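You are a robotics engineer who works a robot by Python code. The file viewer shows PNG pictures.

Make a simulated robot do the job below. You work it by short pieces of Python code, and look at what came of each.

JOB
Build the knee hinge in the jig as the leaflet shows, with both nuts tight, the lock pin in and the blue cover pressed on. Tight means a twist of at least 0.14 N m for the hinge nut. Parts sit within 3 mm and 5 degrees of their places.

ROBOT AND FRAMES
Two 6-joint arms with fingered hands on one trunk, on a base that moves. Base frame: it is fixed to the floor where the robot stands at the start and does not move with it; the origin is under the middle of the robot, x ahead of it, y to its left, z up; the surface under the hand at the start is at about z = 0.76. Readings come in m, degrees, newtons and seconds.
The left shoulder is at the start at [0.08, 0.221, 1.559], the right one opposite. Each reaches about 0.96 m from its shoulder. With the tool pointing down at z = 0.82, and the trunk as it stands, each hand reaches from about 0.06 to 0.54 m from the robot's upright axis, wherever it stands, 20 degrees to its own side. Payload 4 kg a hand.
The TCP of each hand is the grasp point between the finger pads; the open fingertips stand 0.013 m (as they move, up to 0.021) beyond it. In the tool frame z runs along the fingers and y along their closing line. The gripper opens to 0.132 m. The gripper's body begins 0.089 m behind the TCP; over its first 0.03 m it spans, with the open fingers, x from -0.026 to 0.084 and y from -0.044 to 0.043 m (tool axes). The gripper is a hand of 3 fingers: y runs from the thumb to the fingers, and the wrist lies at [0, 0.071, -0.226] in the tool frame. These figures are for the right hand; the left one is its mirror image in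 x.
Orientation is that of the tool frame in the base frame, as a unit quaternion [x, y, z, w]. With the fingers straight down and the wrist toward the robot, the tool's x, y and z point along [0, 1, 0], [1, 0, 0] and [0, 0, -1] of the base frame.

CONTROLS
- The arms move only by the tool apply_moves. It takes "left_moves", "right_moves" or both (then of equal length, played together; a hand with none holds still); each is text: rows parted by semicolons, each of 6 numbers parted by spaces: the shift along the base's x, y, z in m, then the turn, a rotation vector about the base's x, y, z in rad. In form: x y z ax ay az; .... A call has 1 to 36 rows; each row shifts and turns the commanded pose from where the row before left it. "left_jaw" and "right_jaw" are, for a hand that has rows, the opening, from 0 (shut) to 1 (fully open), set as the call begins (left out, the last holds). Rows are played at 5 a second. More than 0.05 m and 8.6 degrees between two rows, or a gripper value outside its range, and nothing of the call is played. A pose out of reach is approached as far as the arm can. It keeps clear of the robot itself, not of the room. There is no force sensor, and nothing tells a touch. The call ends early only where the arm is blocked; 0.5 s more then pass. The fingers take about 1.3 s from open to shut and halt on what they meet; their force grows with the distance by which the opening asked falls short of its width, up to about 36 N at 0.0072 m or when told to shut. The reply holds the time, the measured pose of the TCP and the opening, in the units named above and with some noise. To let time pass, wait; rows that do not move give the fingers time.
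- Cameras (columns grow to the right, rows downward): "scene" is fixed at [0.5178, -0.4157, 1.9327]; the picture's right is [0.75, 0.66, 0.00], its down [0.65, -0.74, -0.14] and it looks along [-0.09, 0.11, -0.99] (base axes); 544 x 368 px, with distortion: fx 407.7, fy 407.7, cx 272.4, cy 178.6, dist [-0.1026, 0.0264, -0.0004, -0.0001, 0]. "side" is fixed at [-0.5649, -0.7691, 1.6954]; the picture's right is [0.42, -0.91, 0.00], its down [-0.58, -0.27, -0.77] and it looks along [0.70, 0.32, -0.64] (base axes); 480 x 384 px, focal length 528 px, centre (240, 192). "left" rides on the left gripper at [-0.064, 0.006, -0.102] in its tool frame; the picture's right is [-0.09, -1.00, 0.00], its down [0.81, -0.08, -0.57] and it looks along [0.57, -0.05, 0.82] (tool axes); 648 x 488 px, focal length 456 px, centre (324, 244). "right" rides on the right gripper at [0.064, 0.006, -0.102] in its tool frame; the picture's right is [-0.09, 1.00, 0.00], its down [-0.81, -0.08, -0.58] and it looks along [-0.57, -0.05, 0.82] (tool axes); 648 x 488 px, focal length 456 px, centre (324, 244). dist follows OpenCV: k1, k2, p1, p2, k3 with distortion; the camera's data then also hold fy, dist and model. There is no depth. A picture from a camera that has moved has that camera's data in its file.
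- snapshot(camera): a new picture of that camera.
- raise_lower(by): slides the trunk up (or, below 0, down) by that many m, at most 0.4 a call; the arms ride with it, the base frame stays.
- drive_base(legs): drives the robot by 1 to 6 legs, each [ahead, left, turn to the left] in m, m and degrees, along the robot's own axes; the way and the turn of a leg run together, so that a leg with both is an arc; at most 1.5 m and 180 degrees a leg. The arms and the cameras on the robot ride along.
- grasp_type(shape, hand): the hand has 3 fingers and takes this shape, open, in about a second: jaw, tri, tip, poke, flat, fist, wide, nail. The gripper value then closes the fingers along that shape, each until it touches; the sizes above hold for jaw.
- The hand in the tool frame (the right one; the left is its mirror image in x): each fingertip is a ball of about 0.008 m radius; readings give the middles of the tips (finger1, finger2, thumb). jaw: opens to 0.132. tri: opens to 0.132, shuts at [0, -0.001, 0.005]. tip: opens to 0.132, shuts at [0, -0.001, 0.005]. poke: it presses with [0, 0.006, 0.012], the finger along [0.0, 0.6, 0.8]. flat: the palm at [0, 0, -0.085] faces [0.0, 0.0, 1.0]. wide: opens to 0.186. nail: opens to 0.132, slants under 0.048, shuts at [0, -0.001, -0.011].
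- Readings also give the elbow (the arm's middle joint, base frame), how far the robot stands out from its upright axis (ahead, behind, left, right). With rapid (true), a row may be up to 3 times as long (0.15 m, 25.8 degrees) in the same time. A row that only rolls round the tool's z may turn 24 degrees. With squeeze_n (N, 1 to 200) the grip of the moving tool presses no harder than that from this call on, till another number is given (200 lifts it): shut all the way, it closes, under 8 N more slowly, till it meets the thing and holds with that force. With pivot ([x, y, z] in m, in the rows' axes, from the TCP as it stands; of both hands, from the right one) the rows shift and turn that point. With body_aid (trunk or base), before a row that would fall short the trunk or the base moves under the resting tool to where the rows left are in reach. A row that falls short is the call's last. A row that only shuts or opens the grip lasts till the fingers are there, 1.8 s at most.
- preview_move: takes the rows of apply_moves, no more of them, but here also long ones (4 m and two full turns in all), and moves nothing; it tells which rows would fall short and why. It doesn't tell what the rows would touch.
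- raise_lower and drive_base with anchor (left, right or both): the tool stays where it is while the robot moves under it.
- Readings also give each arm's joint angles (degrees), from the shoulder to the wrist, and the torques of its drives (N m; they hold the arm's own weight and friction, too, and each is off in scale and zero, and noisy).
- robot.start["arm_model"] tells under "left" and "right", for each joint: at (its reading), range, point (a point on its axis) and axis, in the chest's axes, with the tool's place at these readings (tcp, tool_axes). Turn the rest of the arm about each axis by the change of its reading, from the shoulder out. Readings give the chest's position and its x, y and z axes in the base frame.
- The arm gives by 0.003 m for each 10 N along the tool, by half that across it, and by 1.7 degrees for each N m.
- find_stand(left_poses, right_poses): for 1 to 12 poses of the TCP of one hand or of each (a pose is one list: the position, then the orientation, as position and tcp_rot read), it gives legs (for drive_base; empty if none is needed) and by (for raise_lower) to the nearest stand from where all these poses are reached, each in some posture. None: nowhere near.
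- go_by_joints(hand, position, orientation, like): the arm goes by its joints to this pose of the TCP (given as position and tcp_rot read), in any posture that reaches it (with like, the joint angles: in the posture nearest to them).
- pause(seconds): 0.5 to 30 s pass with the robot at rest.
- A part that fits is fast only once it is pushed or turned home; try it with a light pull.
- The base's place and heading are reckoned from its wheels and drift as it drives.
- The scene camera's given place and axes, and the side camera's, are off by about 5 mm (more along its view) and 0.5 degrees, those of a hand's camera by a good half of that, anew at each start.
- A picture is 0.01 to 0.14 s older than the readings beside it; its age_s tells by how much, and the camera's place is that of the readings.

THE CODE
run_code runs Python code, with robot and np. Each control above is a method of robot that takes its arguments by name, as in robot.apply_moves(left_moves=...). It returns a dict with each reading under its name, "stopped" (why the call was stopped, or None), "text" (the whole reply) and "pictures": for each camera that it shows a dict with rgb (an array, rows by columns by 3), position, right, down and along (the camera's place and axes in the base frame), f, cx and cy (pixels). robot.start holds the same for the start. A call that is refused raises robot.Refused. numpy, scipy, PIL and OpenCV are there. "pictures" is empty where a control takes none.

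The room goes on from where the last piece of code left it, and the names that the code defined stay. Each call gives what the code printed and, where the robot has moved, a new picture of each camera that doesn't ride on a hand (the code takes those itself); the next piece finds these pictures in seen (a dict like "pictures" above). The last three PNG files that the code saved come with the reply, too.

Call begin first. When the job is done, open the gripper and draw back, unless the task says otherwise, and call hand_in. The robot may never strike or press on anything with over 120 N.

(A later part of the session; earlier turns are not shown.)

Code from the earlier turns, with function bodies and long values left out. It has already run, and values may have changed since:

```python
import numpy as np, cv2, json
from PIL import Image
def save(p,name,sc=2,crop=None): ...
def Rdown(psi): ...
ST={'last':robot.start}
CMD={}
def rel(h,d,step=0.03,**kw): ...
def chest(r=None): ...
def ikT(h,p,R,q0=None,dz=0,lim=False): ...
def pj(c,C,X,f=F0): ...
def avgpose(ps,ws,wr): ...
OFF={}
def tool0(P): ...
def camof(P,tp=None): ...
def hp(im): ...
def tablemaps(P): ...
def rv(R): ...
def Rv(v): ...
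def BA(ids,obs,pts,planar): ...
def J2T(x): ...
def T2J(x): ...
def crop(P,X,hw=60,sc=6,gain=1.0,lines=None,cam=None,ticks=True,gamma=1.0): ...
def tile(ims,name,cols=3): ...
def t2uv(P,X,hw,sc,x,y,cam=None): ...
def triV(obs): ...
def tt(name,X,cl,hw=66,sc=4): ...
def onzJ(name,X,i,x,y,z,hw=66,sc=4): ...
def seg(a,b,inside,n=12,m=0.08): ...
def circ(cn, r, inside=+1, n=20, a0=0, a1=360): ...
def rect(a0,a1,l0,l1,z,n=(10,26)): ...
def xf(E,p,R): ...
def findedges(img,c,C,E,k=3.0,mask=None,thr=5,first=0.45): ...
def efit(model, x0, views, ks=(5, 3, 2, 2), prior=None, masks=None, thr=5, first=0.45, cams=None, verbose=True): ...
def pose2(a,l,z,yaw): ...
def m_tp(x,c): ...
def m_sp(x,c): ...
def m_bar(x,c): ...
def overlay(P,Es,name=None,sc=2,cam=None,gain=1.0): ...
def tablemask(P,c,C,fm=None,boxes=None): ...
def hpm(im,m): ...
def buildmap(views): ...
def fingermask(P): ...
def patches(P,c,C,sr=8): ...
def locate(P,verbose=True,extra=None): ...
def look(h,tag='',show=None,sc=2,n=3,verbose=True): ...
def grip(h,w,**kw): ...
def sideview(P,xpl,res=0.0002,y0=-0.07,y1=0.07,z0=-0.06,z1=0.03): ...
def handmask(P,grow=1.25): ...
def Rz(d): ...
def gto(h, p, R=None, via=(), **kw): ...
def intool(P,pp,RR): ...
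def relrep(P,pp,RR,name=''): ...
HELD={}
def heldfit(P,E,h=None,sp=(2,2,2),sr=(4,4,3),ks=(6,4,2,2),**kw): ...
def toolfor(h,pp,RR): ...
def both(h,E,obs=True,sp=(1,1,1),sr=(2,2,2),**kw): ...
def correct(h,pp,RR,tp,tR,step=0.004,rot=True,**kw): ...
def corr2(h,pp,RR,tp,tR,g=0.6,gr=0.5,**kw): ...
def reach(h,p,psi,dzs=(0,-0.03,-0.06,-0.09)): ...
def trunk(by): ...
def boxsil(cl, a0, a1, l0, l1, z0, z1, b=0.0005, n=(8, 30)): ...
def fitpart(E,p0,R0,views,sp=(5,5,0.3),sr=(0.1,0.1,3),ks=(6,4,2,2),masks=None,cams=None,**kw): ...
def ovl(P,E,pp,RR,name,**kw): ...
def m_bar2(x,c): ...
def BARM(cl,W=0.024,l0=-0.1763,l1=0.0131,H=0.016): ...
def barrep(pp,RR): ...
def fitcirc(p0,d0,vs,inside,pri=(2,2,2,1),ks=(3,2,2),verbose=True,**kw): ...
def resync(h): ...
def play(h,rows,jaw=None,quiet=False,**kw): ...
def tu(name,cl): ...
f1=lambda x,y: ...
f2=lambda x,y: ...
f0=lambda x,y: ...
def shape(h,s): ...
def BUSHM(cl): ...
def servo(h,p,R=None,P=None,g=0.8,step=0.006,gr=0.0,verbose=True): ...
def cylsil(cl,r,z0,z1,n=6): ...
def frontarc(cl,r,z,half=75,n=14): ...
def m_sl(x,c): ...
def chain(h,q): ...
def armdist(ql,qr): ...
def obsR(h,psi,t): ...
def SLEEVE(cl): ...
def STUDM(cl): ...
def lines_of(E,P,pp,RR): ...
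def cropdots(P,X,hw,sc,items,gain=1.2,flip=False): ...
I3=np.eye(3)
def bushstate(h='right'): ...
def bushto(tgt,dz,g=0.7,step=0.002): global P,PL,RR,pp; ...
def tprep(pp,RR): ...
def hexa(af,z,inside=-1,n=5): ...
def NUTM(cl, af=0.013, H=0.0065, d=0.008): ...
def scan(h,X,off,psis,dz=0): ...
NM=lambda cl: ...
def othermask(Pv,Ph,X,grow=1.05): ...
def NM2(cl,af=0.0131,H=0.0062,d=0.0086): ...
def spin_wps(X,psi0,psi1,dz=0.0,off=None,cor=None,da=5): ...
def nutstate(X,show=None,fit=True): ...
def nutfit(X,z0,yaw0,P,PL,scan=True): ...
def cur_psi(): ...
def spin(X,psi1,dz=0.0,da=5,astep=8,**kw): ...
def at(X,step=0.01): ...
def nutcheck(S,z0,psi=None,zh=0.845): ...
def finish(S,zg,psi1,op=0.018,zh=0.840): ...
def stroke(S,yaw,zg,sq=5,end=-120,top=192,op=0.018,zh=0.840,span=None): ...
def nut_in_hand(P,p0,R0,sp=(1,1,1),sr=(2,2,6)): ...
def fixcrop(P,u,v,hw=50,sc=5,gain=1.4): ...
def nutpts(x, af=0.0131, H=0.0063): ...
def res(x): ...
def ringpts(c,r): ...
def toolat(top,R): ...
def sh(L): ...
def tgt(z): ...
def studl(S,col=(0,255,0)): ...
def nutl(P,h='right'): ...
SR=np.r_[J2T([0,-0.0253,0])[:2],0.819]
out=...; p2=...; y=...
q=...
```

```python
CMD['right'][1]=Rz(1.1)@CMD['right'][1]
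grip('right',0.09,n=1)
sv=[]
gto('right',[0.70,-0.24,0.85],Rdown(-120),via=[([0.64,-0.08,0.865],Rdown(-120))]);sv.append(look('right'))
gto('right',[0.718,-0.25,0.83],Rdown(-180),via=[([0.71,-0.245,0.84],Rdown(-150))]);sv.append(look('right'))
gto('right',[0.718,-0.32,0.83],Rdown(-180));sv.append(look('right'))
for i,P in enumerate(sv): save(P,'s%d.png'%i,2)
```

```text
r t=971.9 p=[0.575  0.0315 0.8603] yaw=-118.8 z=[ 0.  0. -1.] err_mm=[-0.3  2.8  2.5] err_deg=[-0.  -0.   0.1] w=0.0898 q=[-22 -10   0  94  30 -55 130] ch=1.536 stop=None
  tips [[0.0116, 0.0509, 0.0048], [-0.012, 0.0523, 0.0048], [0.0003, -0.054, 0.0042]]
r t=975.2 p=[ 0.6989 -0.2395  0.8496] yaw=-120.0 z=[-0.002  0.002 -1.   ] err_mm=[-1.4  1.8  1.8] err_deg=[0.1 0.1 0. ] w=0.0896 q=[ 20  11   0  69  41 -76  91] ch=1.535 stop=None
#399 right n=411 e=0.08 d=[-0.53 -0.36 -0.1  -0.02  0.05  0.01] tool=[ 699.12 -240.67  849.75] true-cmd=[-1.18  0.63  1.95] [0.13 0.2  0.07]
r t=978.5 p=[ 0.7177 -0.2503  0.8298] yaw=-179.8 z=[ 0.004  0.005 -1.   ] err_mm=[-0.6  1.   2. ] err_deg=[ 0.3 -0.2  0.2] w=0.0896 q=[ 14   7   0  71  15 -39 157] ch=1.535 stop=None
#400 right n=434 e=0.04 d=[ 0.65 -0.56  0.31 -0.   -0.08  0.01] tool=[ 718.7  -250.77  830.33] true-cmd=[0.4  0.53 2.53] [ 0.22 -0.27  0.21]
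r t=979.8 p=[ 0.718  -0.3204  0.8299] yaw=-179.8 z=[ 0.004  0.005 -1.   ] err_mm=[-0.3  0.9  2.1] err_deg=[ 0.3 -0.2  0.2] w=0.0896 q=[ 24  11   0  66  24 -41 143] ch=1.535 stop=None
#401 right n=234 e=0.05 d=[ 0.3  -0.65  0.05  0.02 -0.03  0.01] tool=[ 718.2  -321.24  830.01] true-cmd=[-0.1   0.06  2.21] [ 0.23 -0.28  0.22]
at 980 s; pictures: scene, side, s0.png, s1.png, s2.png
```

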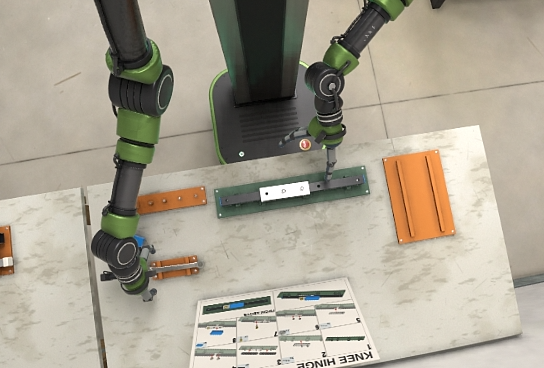

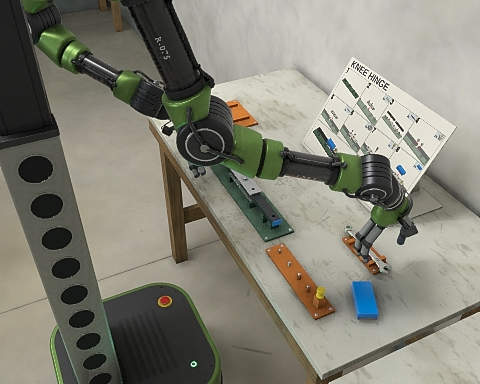

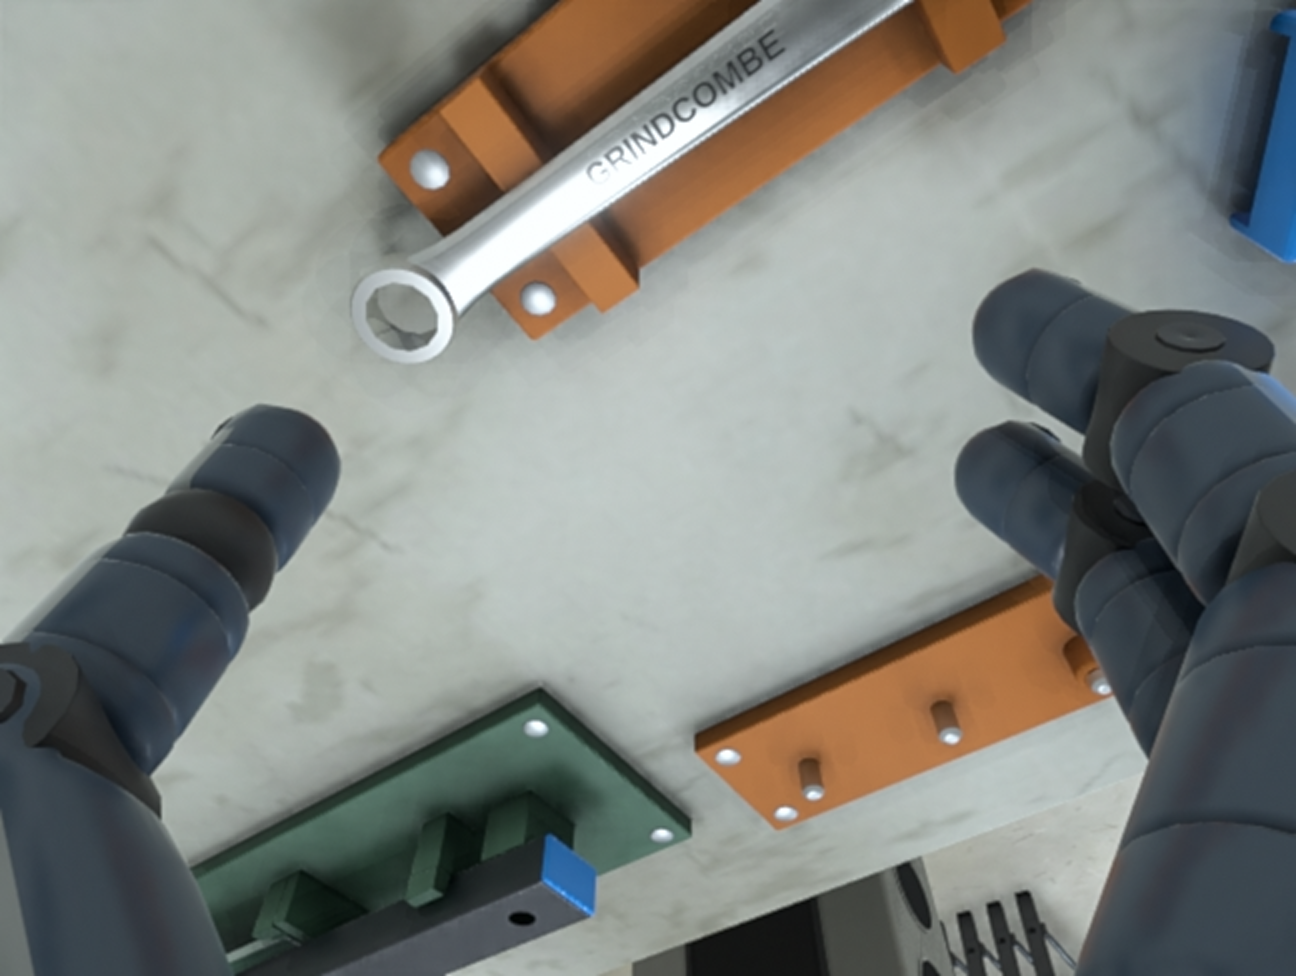

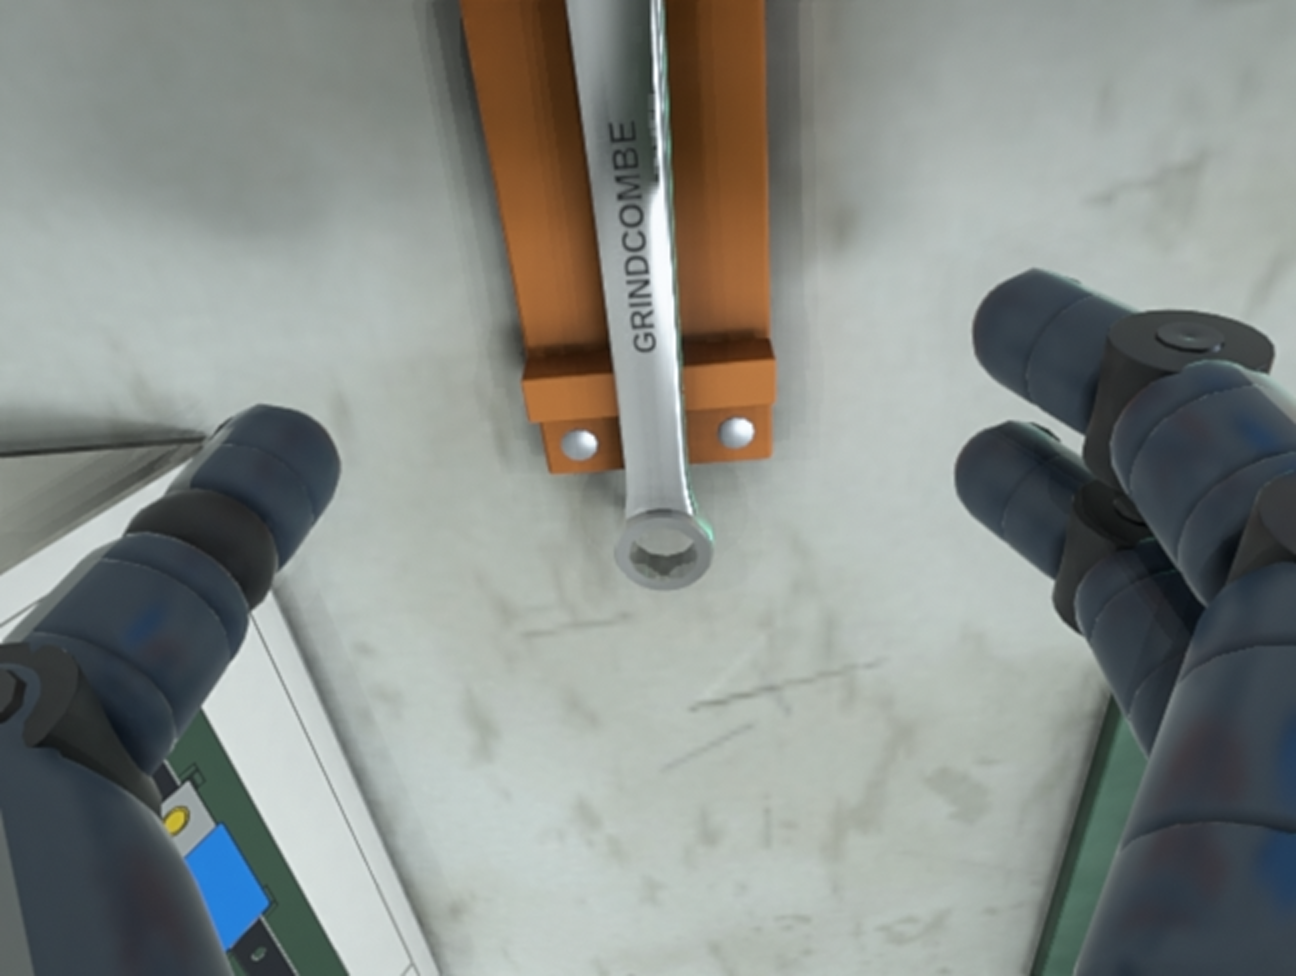

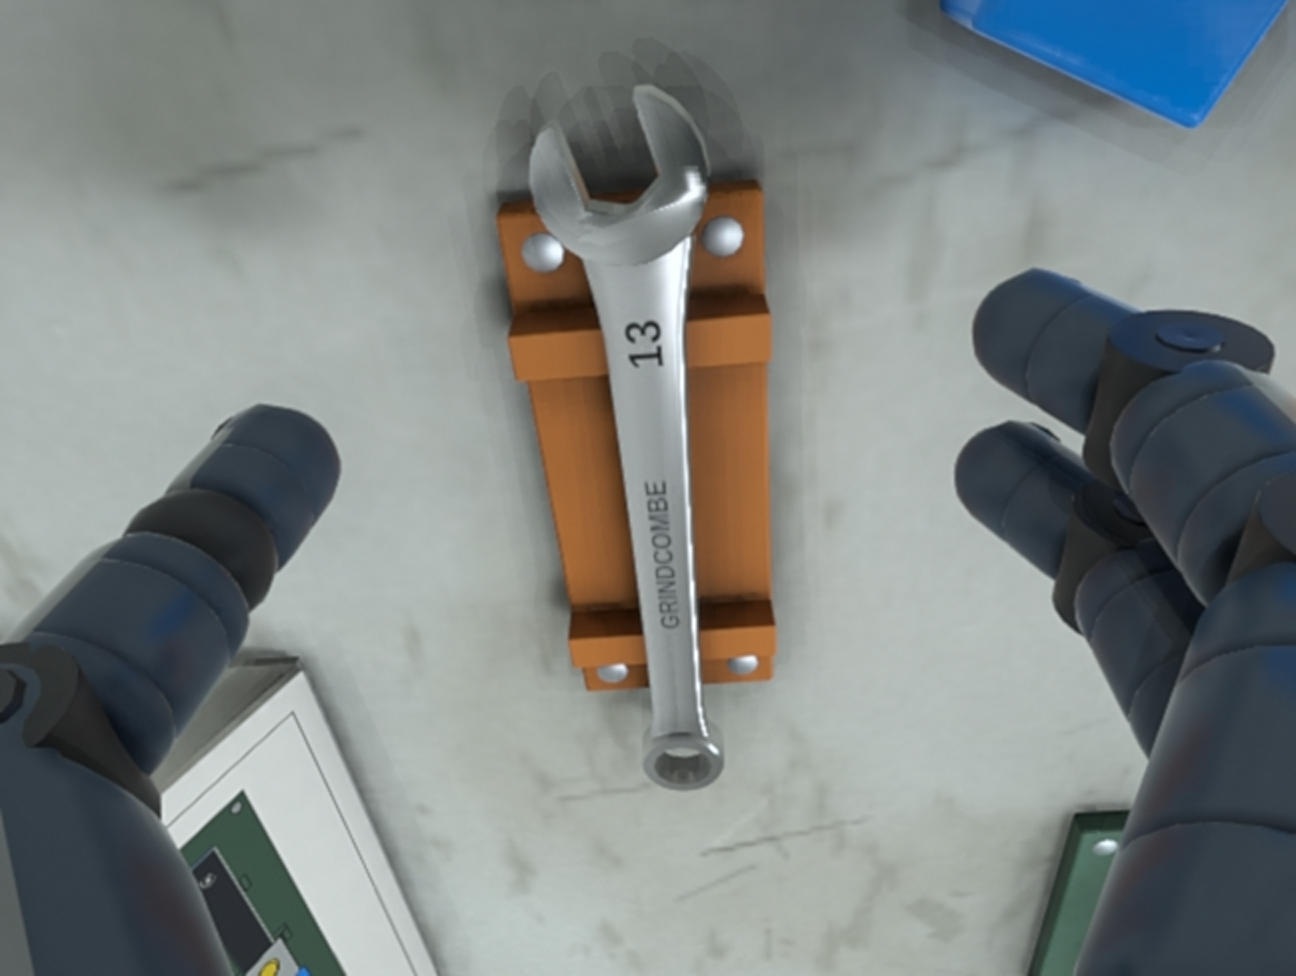

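```python
RG,e=triV([(sv[0],np.array([401,314])/2-0.25),(sv[1],np.array([664,551])/2-0.25),(sv[2],np.array([683,763])/2-0.25)]);print(RG,e)
RGc,d=fitcirc(RG,20.5,sv,-1,pri=(1,1,1,2));print(RGc,d)
tile([crop(P,RG,40,8,1.0,lines=[ringpts(RGc,d/2e3)]) for P in sv]+[crop(P,RG,40,8,1.0) for P in sv],'c.png',3)
def tri2(*o): 
    X,e=triV([(sv[i],np.array(uv)/2-0.25) for i,uv in o]);print((X*1e3).round(1),e);return X
tri2((0,(479,76)),(1,(524,380)),(2,(570,641)))
tri2((0,(603,311)),(1,(775,401)),(2,(775,653)))
tri2((0,(441,111)),(1,(531,421)),(2,(574,667)))
tri2((0,(430,170)),(1,(579,444)),(2,(611,672)))
tri2((0,(381,161)),(1,(550,473)),(2,(587,690)))
tri2((0,(598,175)),(1,(645,345)),(2,(670,623)))
tri2((0,(772,43)),(1,(622,130)),(2,(656,487)))
```

```text
[ 0.7197 -0.1947  0.7835] [0.8 0.5 0.5]
n 93 med px 0.17 inl 0.8 x [ 719.62 -195.17  784.9    20.43] sd [0.03 0.08 0.11 0.05]
[ 0.7196 -0.1952  0.7849] 20.431174594971363
[ 744.1 -236.2  778.7] [1.7 0.8 0.7]
[ 694.9 -227.1  778. ] [0.3 0.3 0.1]
[ 744.1 -226.6  778.3] [0.  0.3 0.2]
[ 736.5 -214.4  769. ] [0.4 0.4 0.4]
[ 743.7 -207.5  768.8] [1.  0.4 0.6]
[ 719.2 -244.3  783.5] [0.2 0.5 0.2]
[ 719.6 -282.2  782.8] [0.6 0.2 0.5]
at 980 s; pictures: c.png
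```

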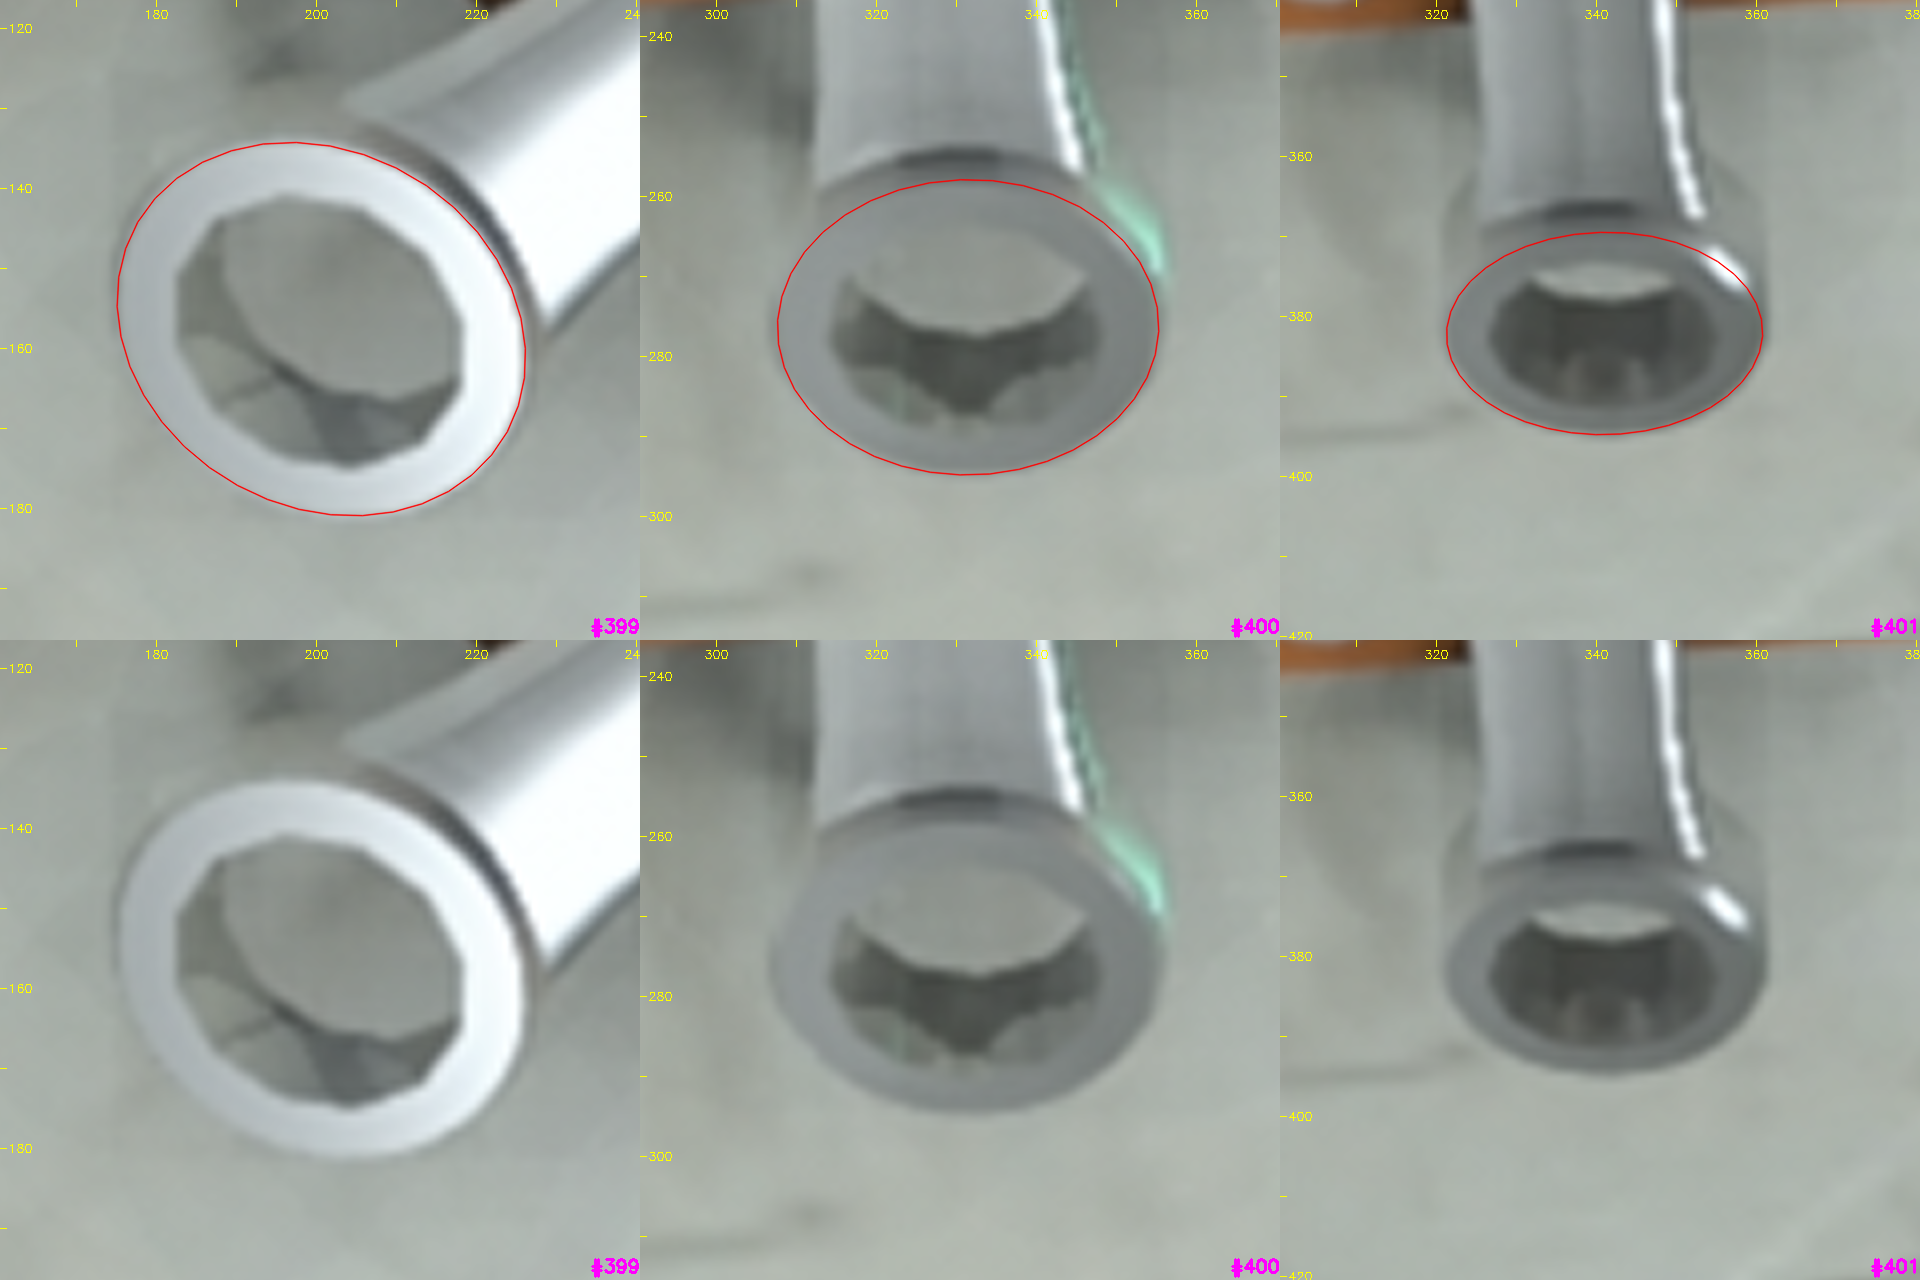

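```python
gto('right',[0.718,-0.355,0.812],Rdown(-180),quiet=True);sv.append(look('right'))
gto('right',[0.705,-0.345,0.815],Rdown(-110),via=[([0.705,-0.345,0.825],Rdown(-150))],quiet=True);sv.append(look('right'))
OE=np.array([0.72,-0.352,0.7837])
tile([crop(sv[i],OE,70,6,1.1) for i in (2,3,4)],'c.png',3)
save(sv[3],'s0.png',1.5);save(sv[4],'s1.png',1.5)
```

```text
#402 right n=96 e=0.06 d=[ 0.28 -0.94 -0.3   0.02 -0.01 -0.04] tool=[ 718.17 -356.17  811.39] true-cmd=[-0.13  0.13  1.59] [ 0.27 -0.26  0.24]
#403 right n=212 e=0.06 d=[ 0.5  -0.22 -0.63 -0.01 -0.   -0.02] tool=[ 705.05 -345.78  814.01] true-cmd=[-0.25  0.52  1.21] [-0.02 -0.08 -0.05]
at 984 s; pictures: scene, side, s0.png, s1.png
```

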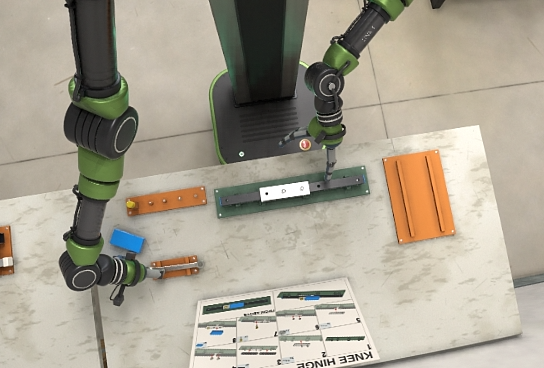

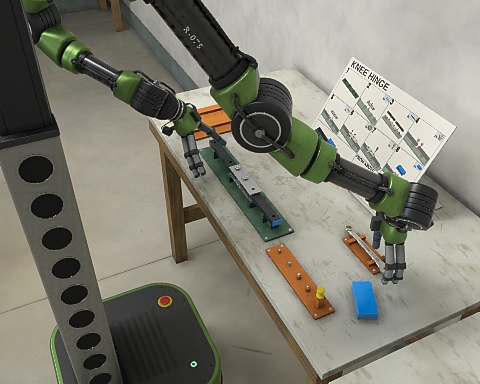

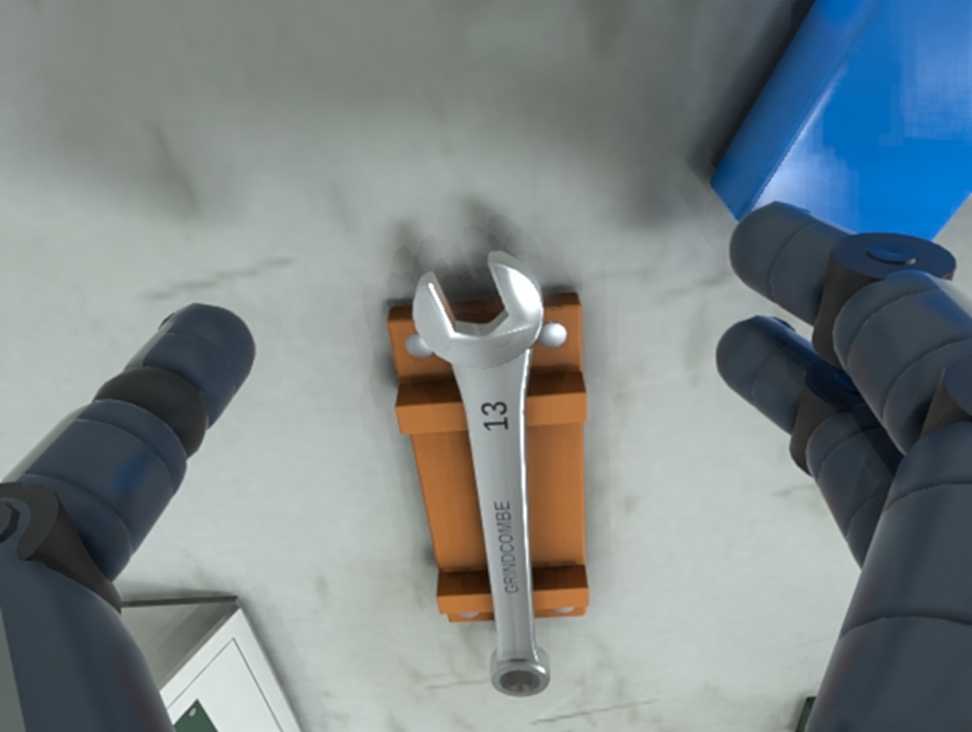

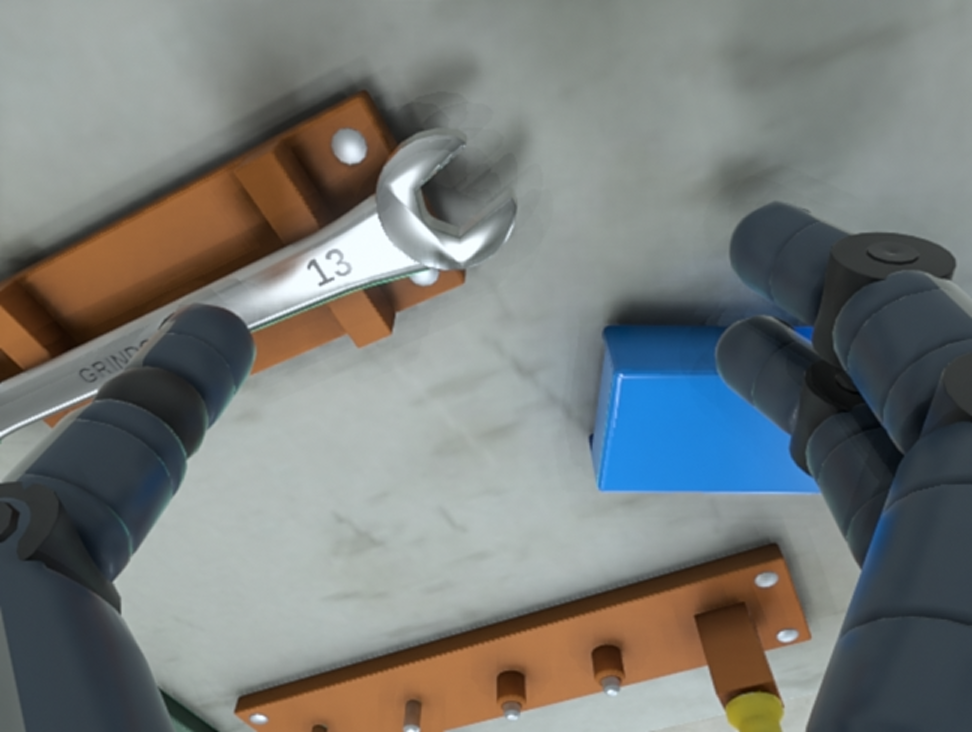

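```python
def ortho(P,c0,hw=(0.025,0.025),res=0.0001,gain=1.1,grid=True,R=None,lines=None):
    # picture: up = +A, left = +L (or the axes of R)
    c,C=camof(P);R=I3 if R is None else R
    a=np.arange(hw[0],-hw[0],-res);l=np.arange(hw[1],-hw[1],-res);AA,LL=np.meshgrid(a,l,indexing='ij')
    W=np.array(c0)+np.stack([AA,LL,0*AA],-1).reshape(-1,3)@R.T;uv=pj(c,C,W).reshape(len(a),len(l),2).astype(np.float32)
    im=(cv2.remap(P['rgb'],uv[...,0],uv[...,1],cv2.INTER_CUBIC)*gain).clip(0,255).astype(np.uint8)
    if grid:
        for k in range(-200,201,5):
            y=int(round((hw[0]-k/1e3)/res));x=int(round((hw[1]-k/1e3)/res))
            if 0<y<len(a): cv2.line(im,(0,y),(8,y),(255,255,0),1);cv2.putText(im,str(k),(10,y+4),0,0.35,(255,255,0),1)
            if 0<x<len(l): cv2.line(im,(x,0),(x,8),(255,255,0),1);cv2.putText(im,str(k),(x-8,20),0,0.35,(255,255,0),1)
    for ln in lines or []:
        col=(255,0,0)
        if isinstance(ln,tuple): ln,col=ln
        d=(np.array(ln)-c0)@R;q=np.stack([(hw[1]-d[:,1])/res,(hw[0]-d[:,0])/res],1);cv2.polylines(im,[np.round(q*8).astype(np.int32)],False,col,1,cv2.LINE_AA,3)
    return im
OE=np.array([0.72,-0.352,0.7837])
tile([ortho(sv[i],OE,(0.025,0.025),0.00008) for i in (2,3,4)],'c.png',3)
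tile([ortho(sv[i],[0.72,-0.28,0.7815],(0.03,0.10),0.000125) for i in (1,2)],'d.png',1)
```

```text
at 984 s; pictures: c.png, d.png
```

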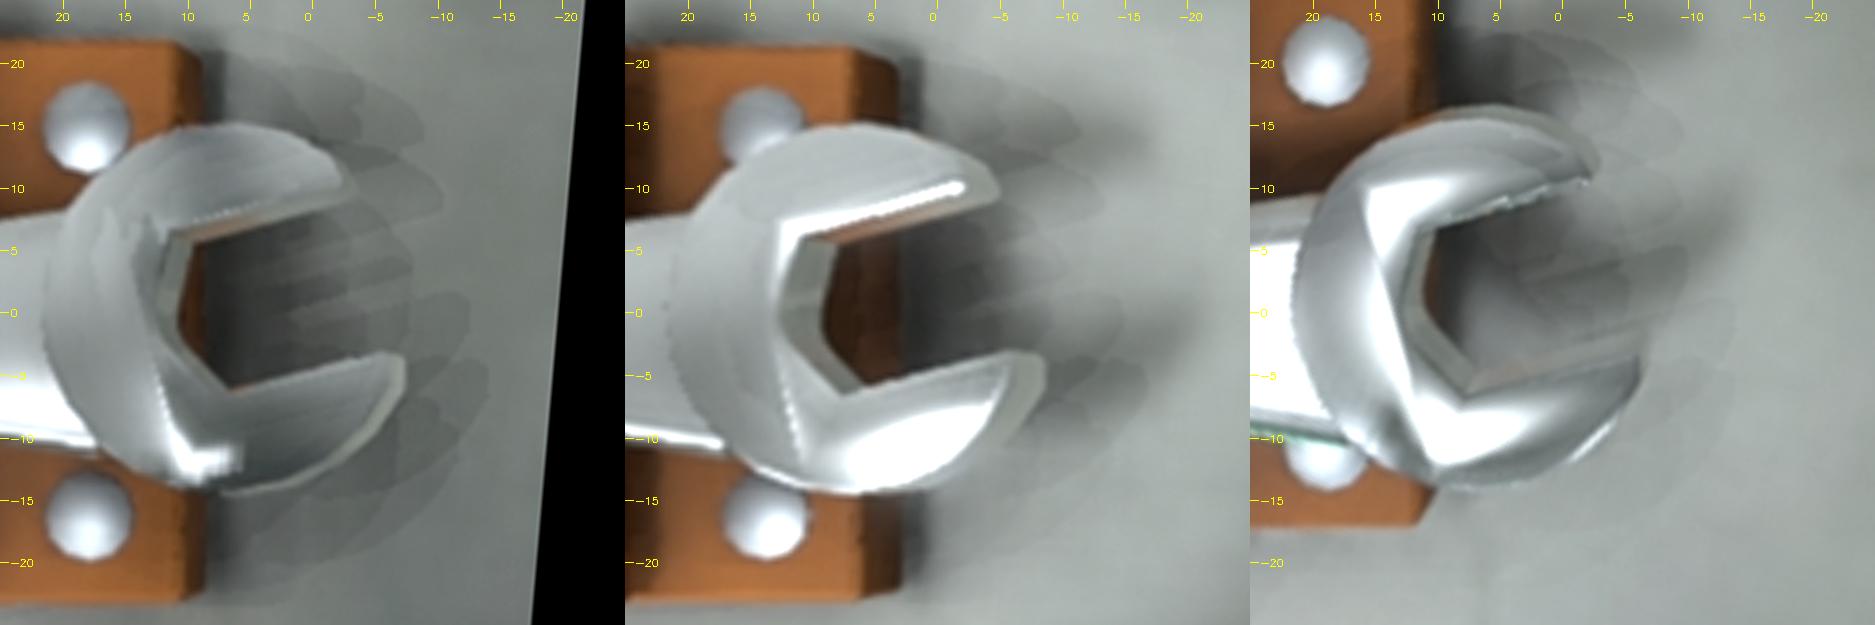

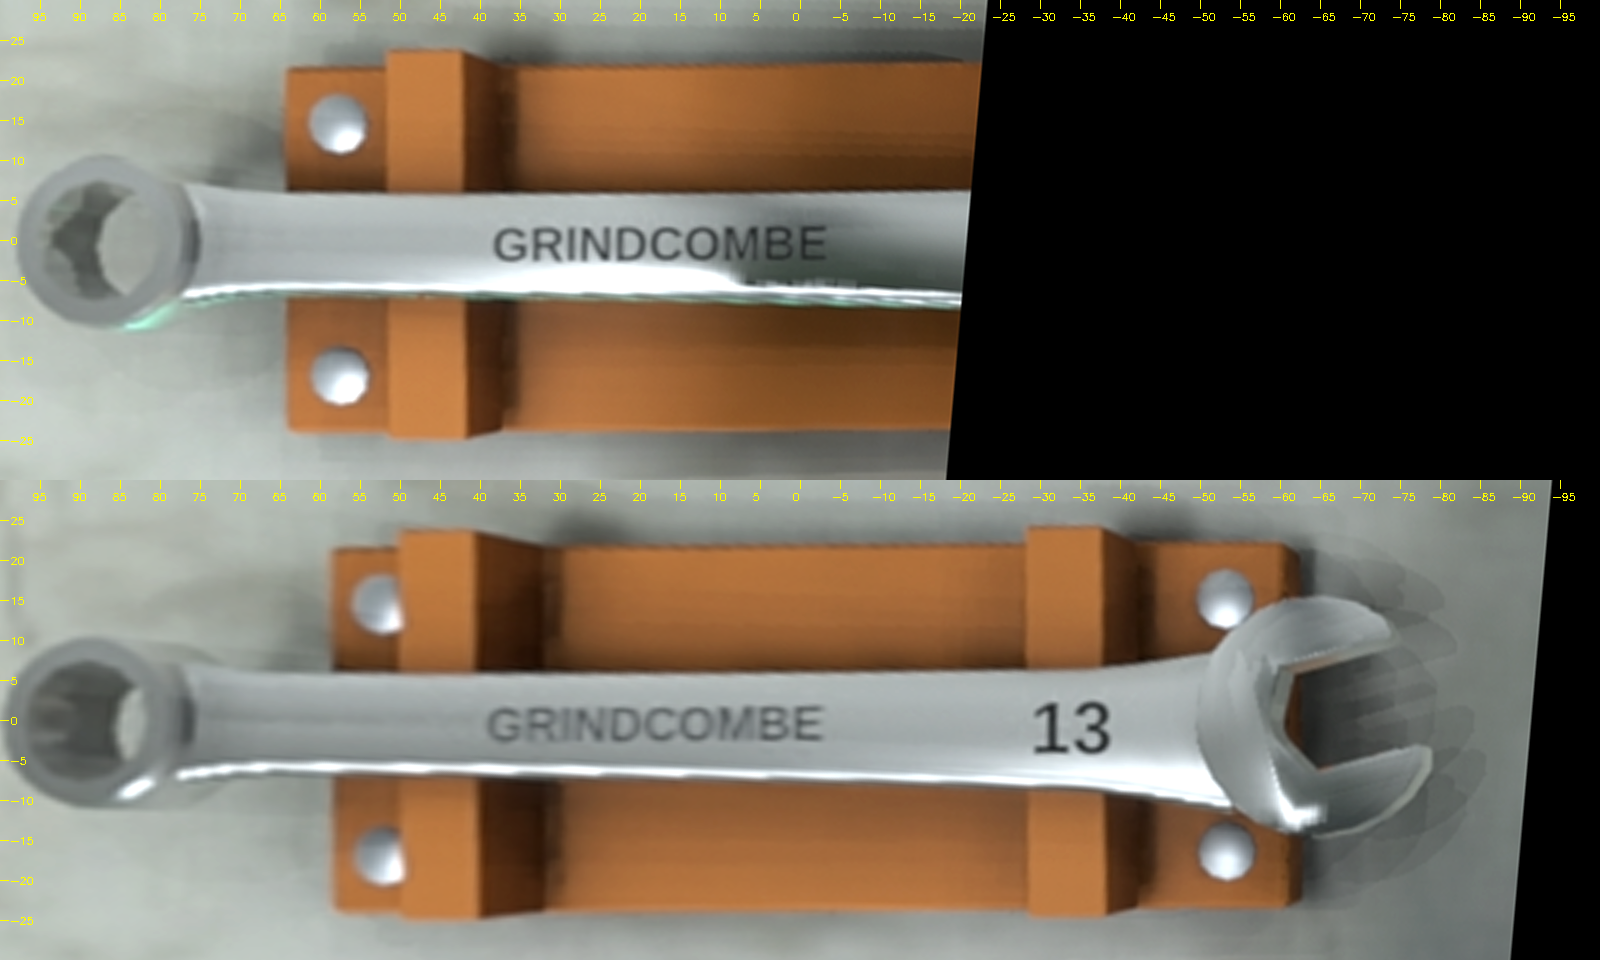

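```python
SP0=np.array([0.7213,-0.3480,0.7807])   # spanner frame origin: nut centre in the jaw, mid plane; axes as lying
def spp(A,L,z=0.7837): return np.array([0.72+A/1e3,-0.352+L/1e3,z])-SP0
JL=[spp(9.9,-2.2),spp(6.3,11.2),spp(0,12.6),spp(-6.5,7.3),spp(-3.2,-5.3)]
RGs=RGc-SP0
def spanl(p,R,col=(255,0,0)):
    hc=spp(0.3,7.0);an=np.radians(np.linspace(-42,253,40))
    head=hc+0.0145*np.stack([np.cos(an),np.sin(an),0*an],1)
    L=[np.array(JL),np.array(JL)-[0,0,0.006],head,ringpts(RGs,0.0102),np.array([spp(6.0,140,0.7807),spp(6.3,60,0.7807),spp(6.8,35,0.7807)]),np.array([spp(-6.6,140,0.7807),spp(-7.4,60,0.7807),spp(-8.2,35,0.7807)])]
    return [(p+l@R.T,col) for l in L]
tile([crop(sv[i],SP0,70,4,1.1,lines=spanl(SP0,I3)) for i in (2,3,4)],'d.png',3)
OFF['right']=np.array([0.0,0.0004,0.002])
Rg=Rdown(-180)@Rv([np.radians(-2),0,0]);G=np.array([0.7194,-0.280,0.7807]);tg=G-Rg@np.array([0,0,0.0045])
gto('right',tg+[0,0,0.03],Rg,via=[([0.71,-0.33,0.825],Rdown(-150))],quiet=True)
grip('right',0.034,n=5,squeeze_n=15)
P=look('right')
P=servo('right',tg+[0,0,0.008],Rg,P,gr=1.0,step=0.008)
P=servo('right',tg+[0,0,0.001],Rg,P,step=0.004)
P=servo('right',tg,Rg,P,step=0.002)
Image.fromarray(crop(P,G,240,2,1.1,lines=spanl(SP0,I3))).save('c.png')
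```

```text
r t=988.5 p=[ 0.7194 -0.2799  0.8154] yaw=-179.9 z=[-0.031  0.004 -1.   ] err_mm=[-0.2  0.5  2.2] err_deg=[ 0.2 -0.2  0.1] w=0.0333 q=[ 18  10   0  64  18 -39 152] ch=1.535 stop=None
  tips [[0.0112, 0.0247, 0.0054], [-0.012, 0.0244, 0.0054], [0.0001, -0.0251, 0.004]]
#404 right n=208 e=0.06 d=[ 0.69  0.2   0.03  0.01  0.03 -0.02] tool=[ 720.4  -279.61  815.31] true-cmd=[0.84 0.79 2.11] [ 0.16 -0.22 -0.03]
  servo err [-0.51 -0.16 -0.76] [-0.17  0.07 -0.  ] n 72 true-cmd [0.16 0.55 1.35]
  servo err [-0.19 -0.45  0.47] [-0.09  0.1   0.  ] n 46 true-cmd [0.07 0.14 1.82]
  servo err [-0.36  0.65 -0.4 ] [-0.12  0.15  0.02] n 30 true-cmd [-0.25  0.87  1.42]
at 991 s; pictures: scene, side, d.png, c.png
```

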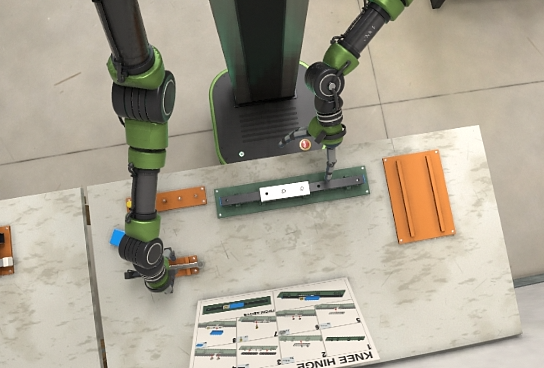

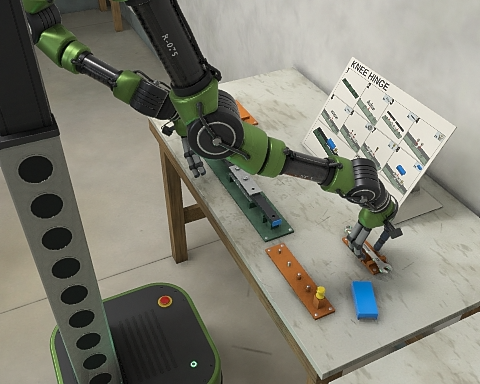

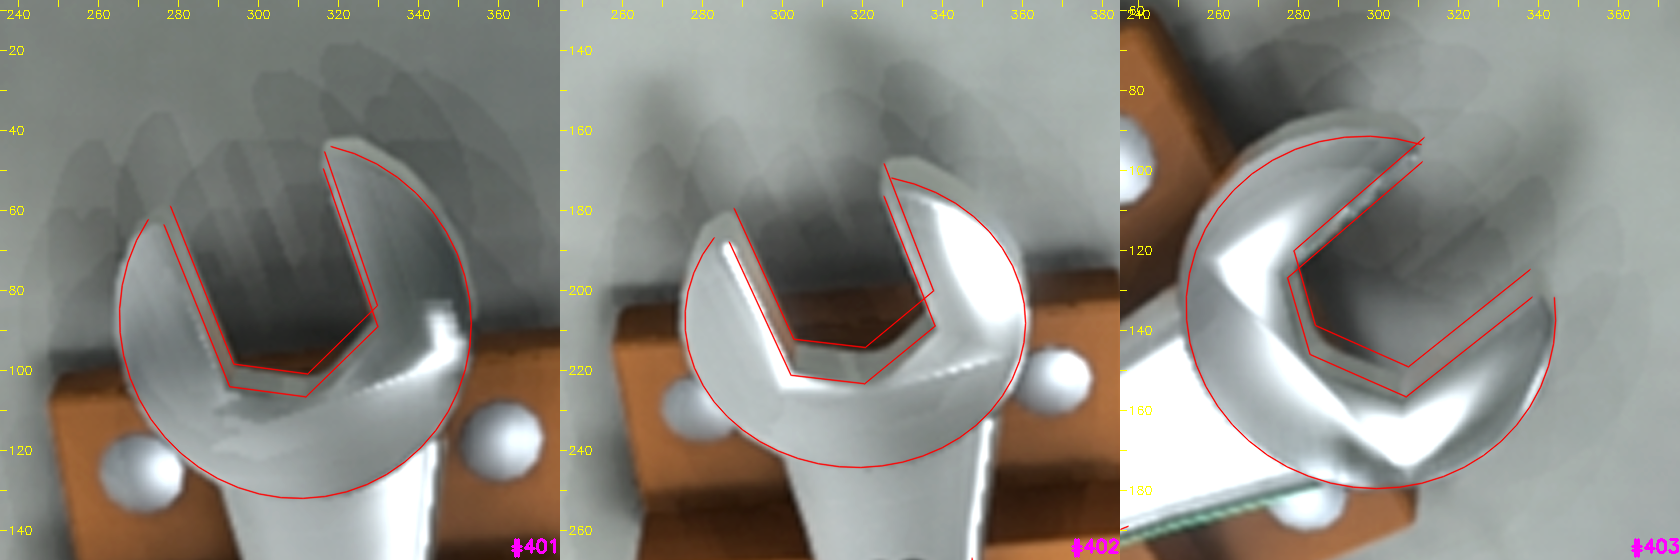

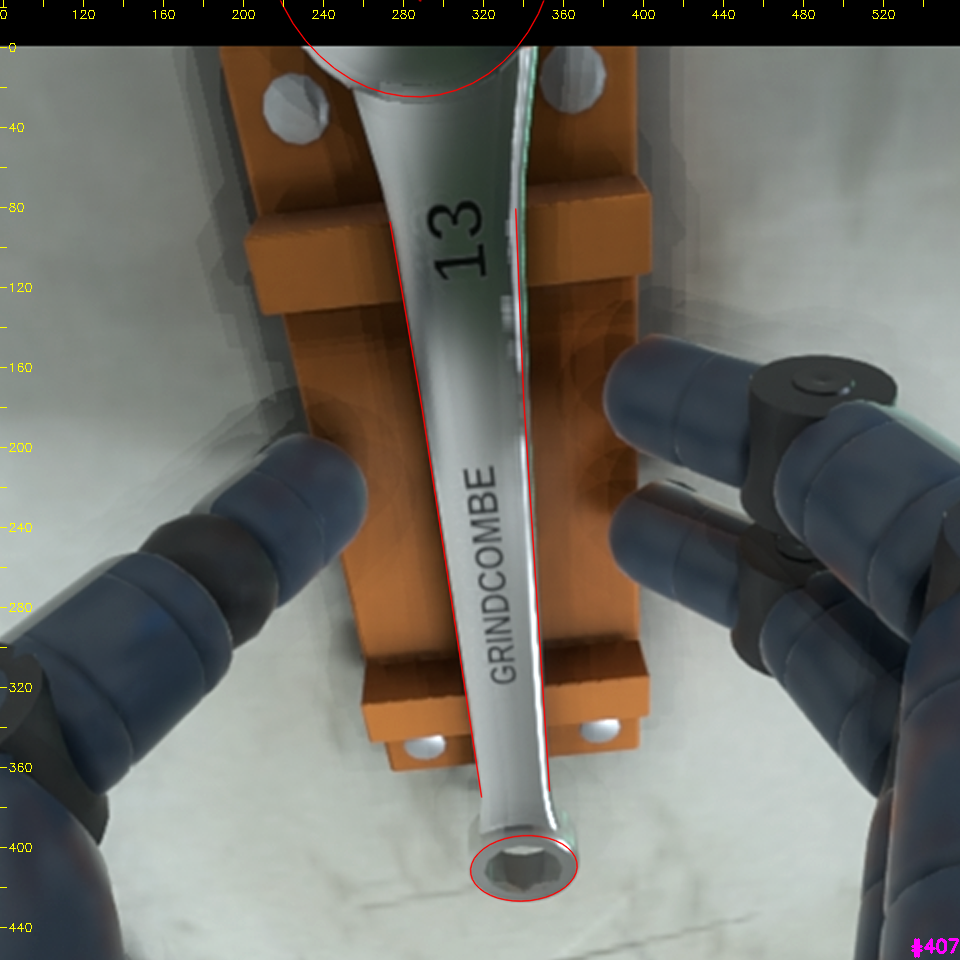

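```python
Pbefore=P
grip('right',0,n=8,squeeze_n=7);P=look('right')
grip('right',0,n=5,squeeze_n=22);Pg=look('right')
out=[crop(Pg,G,240,2,1.1,lines=spanl(SP0,I3))]
p,R=Pg['tool'];HELD['right']=(R.T@(SP0-p),R.T.copy())
rel('right',[0,0,0.012],0.004,quiet=True);P=look('right');p,R=P['tool'];a,b=HELD['right']
out+=[crop(P,p+R@[0,0,0.0045],240,2,1.1,lines=spanl(p+R@a,R@b))];print(P['tips'],a)
tile(out,'c.png',2)
```

```text
r t=993.9 p=[ 0.7181 -0.2785  0.7838] yaw=-179.9 z=[-0.036 -0.001 -0.999] err_mm=[-1.4  1.8  0.4] err_deg=[ 0.1 -0.2  0. ] w=0.0103 q=[ 18  13   0  55  20 -33 149] ch=1.535 stop=None
  tips [[0.0115, 0.0145, 0.0053], [-0.0122, 0.0141, 0.0047], [0.0, -0.0136, 0.0037]]
#408 right n=30 e=0.16 d=[ 0.47 -0.15 -0.04 -0.01 -0.01 -0.06] tool=[ 719.36 -279.57  784.78] true-cmd=[-0.08  0.66  1.4 ] [ 0.06 -0.1  -0.02]
r t=995.0 p=[ 0.7181 -0.2785  0.7838] yaw=-179.9 z=[-0.036 -0.001 -0.999] err_mm=[-1.4  1.8  0.4] err_deg=[ 0.1 -0.2  0. ] w=0.0096 q=[ 18  13   0  55  20 -33 149] ch=1.535 stop=None
  tips [[0.0118, 0.0127, 0.0054], [-0.0125, 0.0133, 0.0044], [-0.0004, -0.0117, 0.0029]]
#409 right n=29 e=0.14 d=[ 0.44 -0.14 -0.09 -0.01 -0.01 -0.06] tool=[ 719.34 -279.56  784.73] true-cmd=[-0.11  0.67  1.35] [ 0.06 -0.1  -0.02]
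#410 right n=81 e=0.06 d=[ 0.23 -0.23 -0.41 -0.04  0.01 -0.09] tool=[ 719.41 -279.7   796.49] true-cmd=[-0.04  0.53  1.11] [ 0.08 -0.17 -0.06]
[[ 0.0118  0.0127  0.0054]
 [-0.0125  0.0133  0.0044]
 [-0.0004 -0.0117  0.0029]] [ 0.0684 -0.0021  0.0041]
at 996 s; pictures: scene, side, c.png
```

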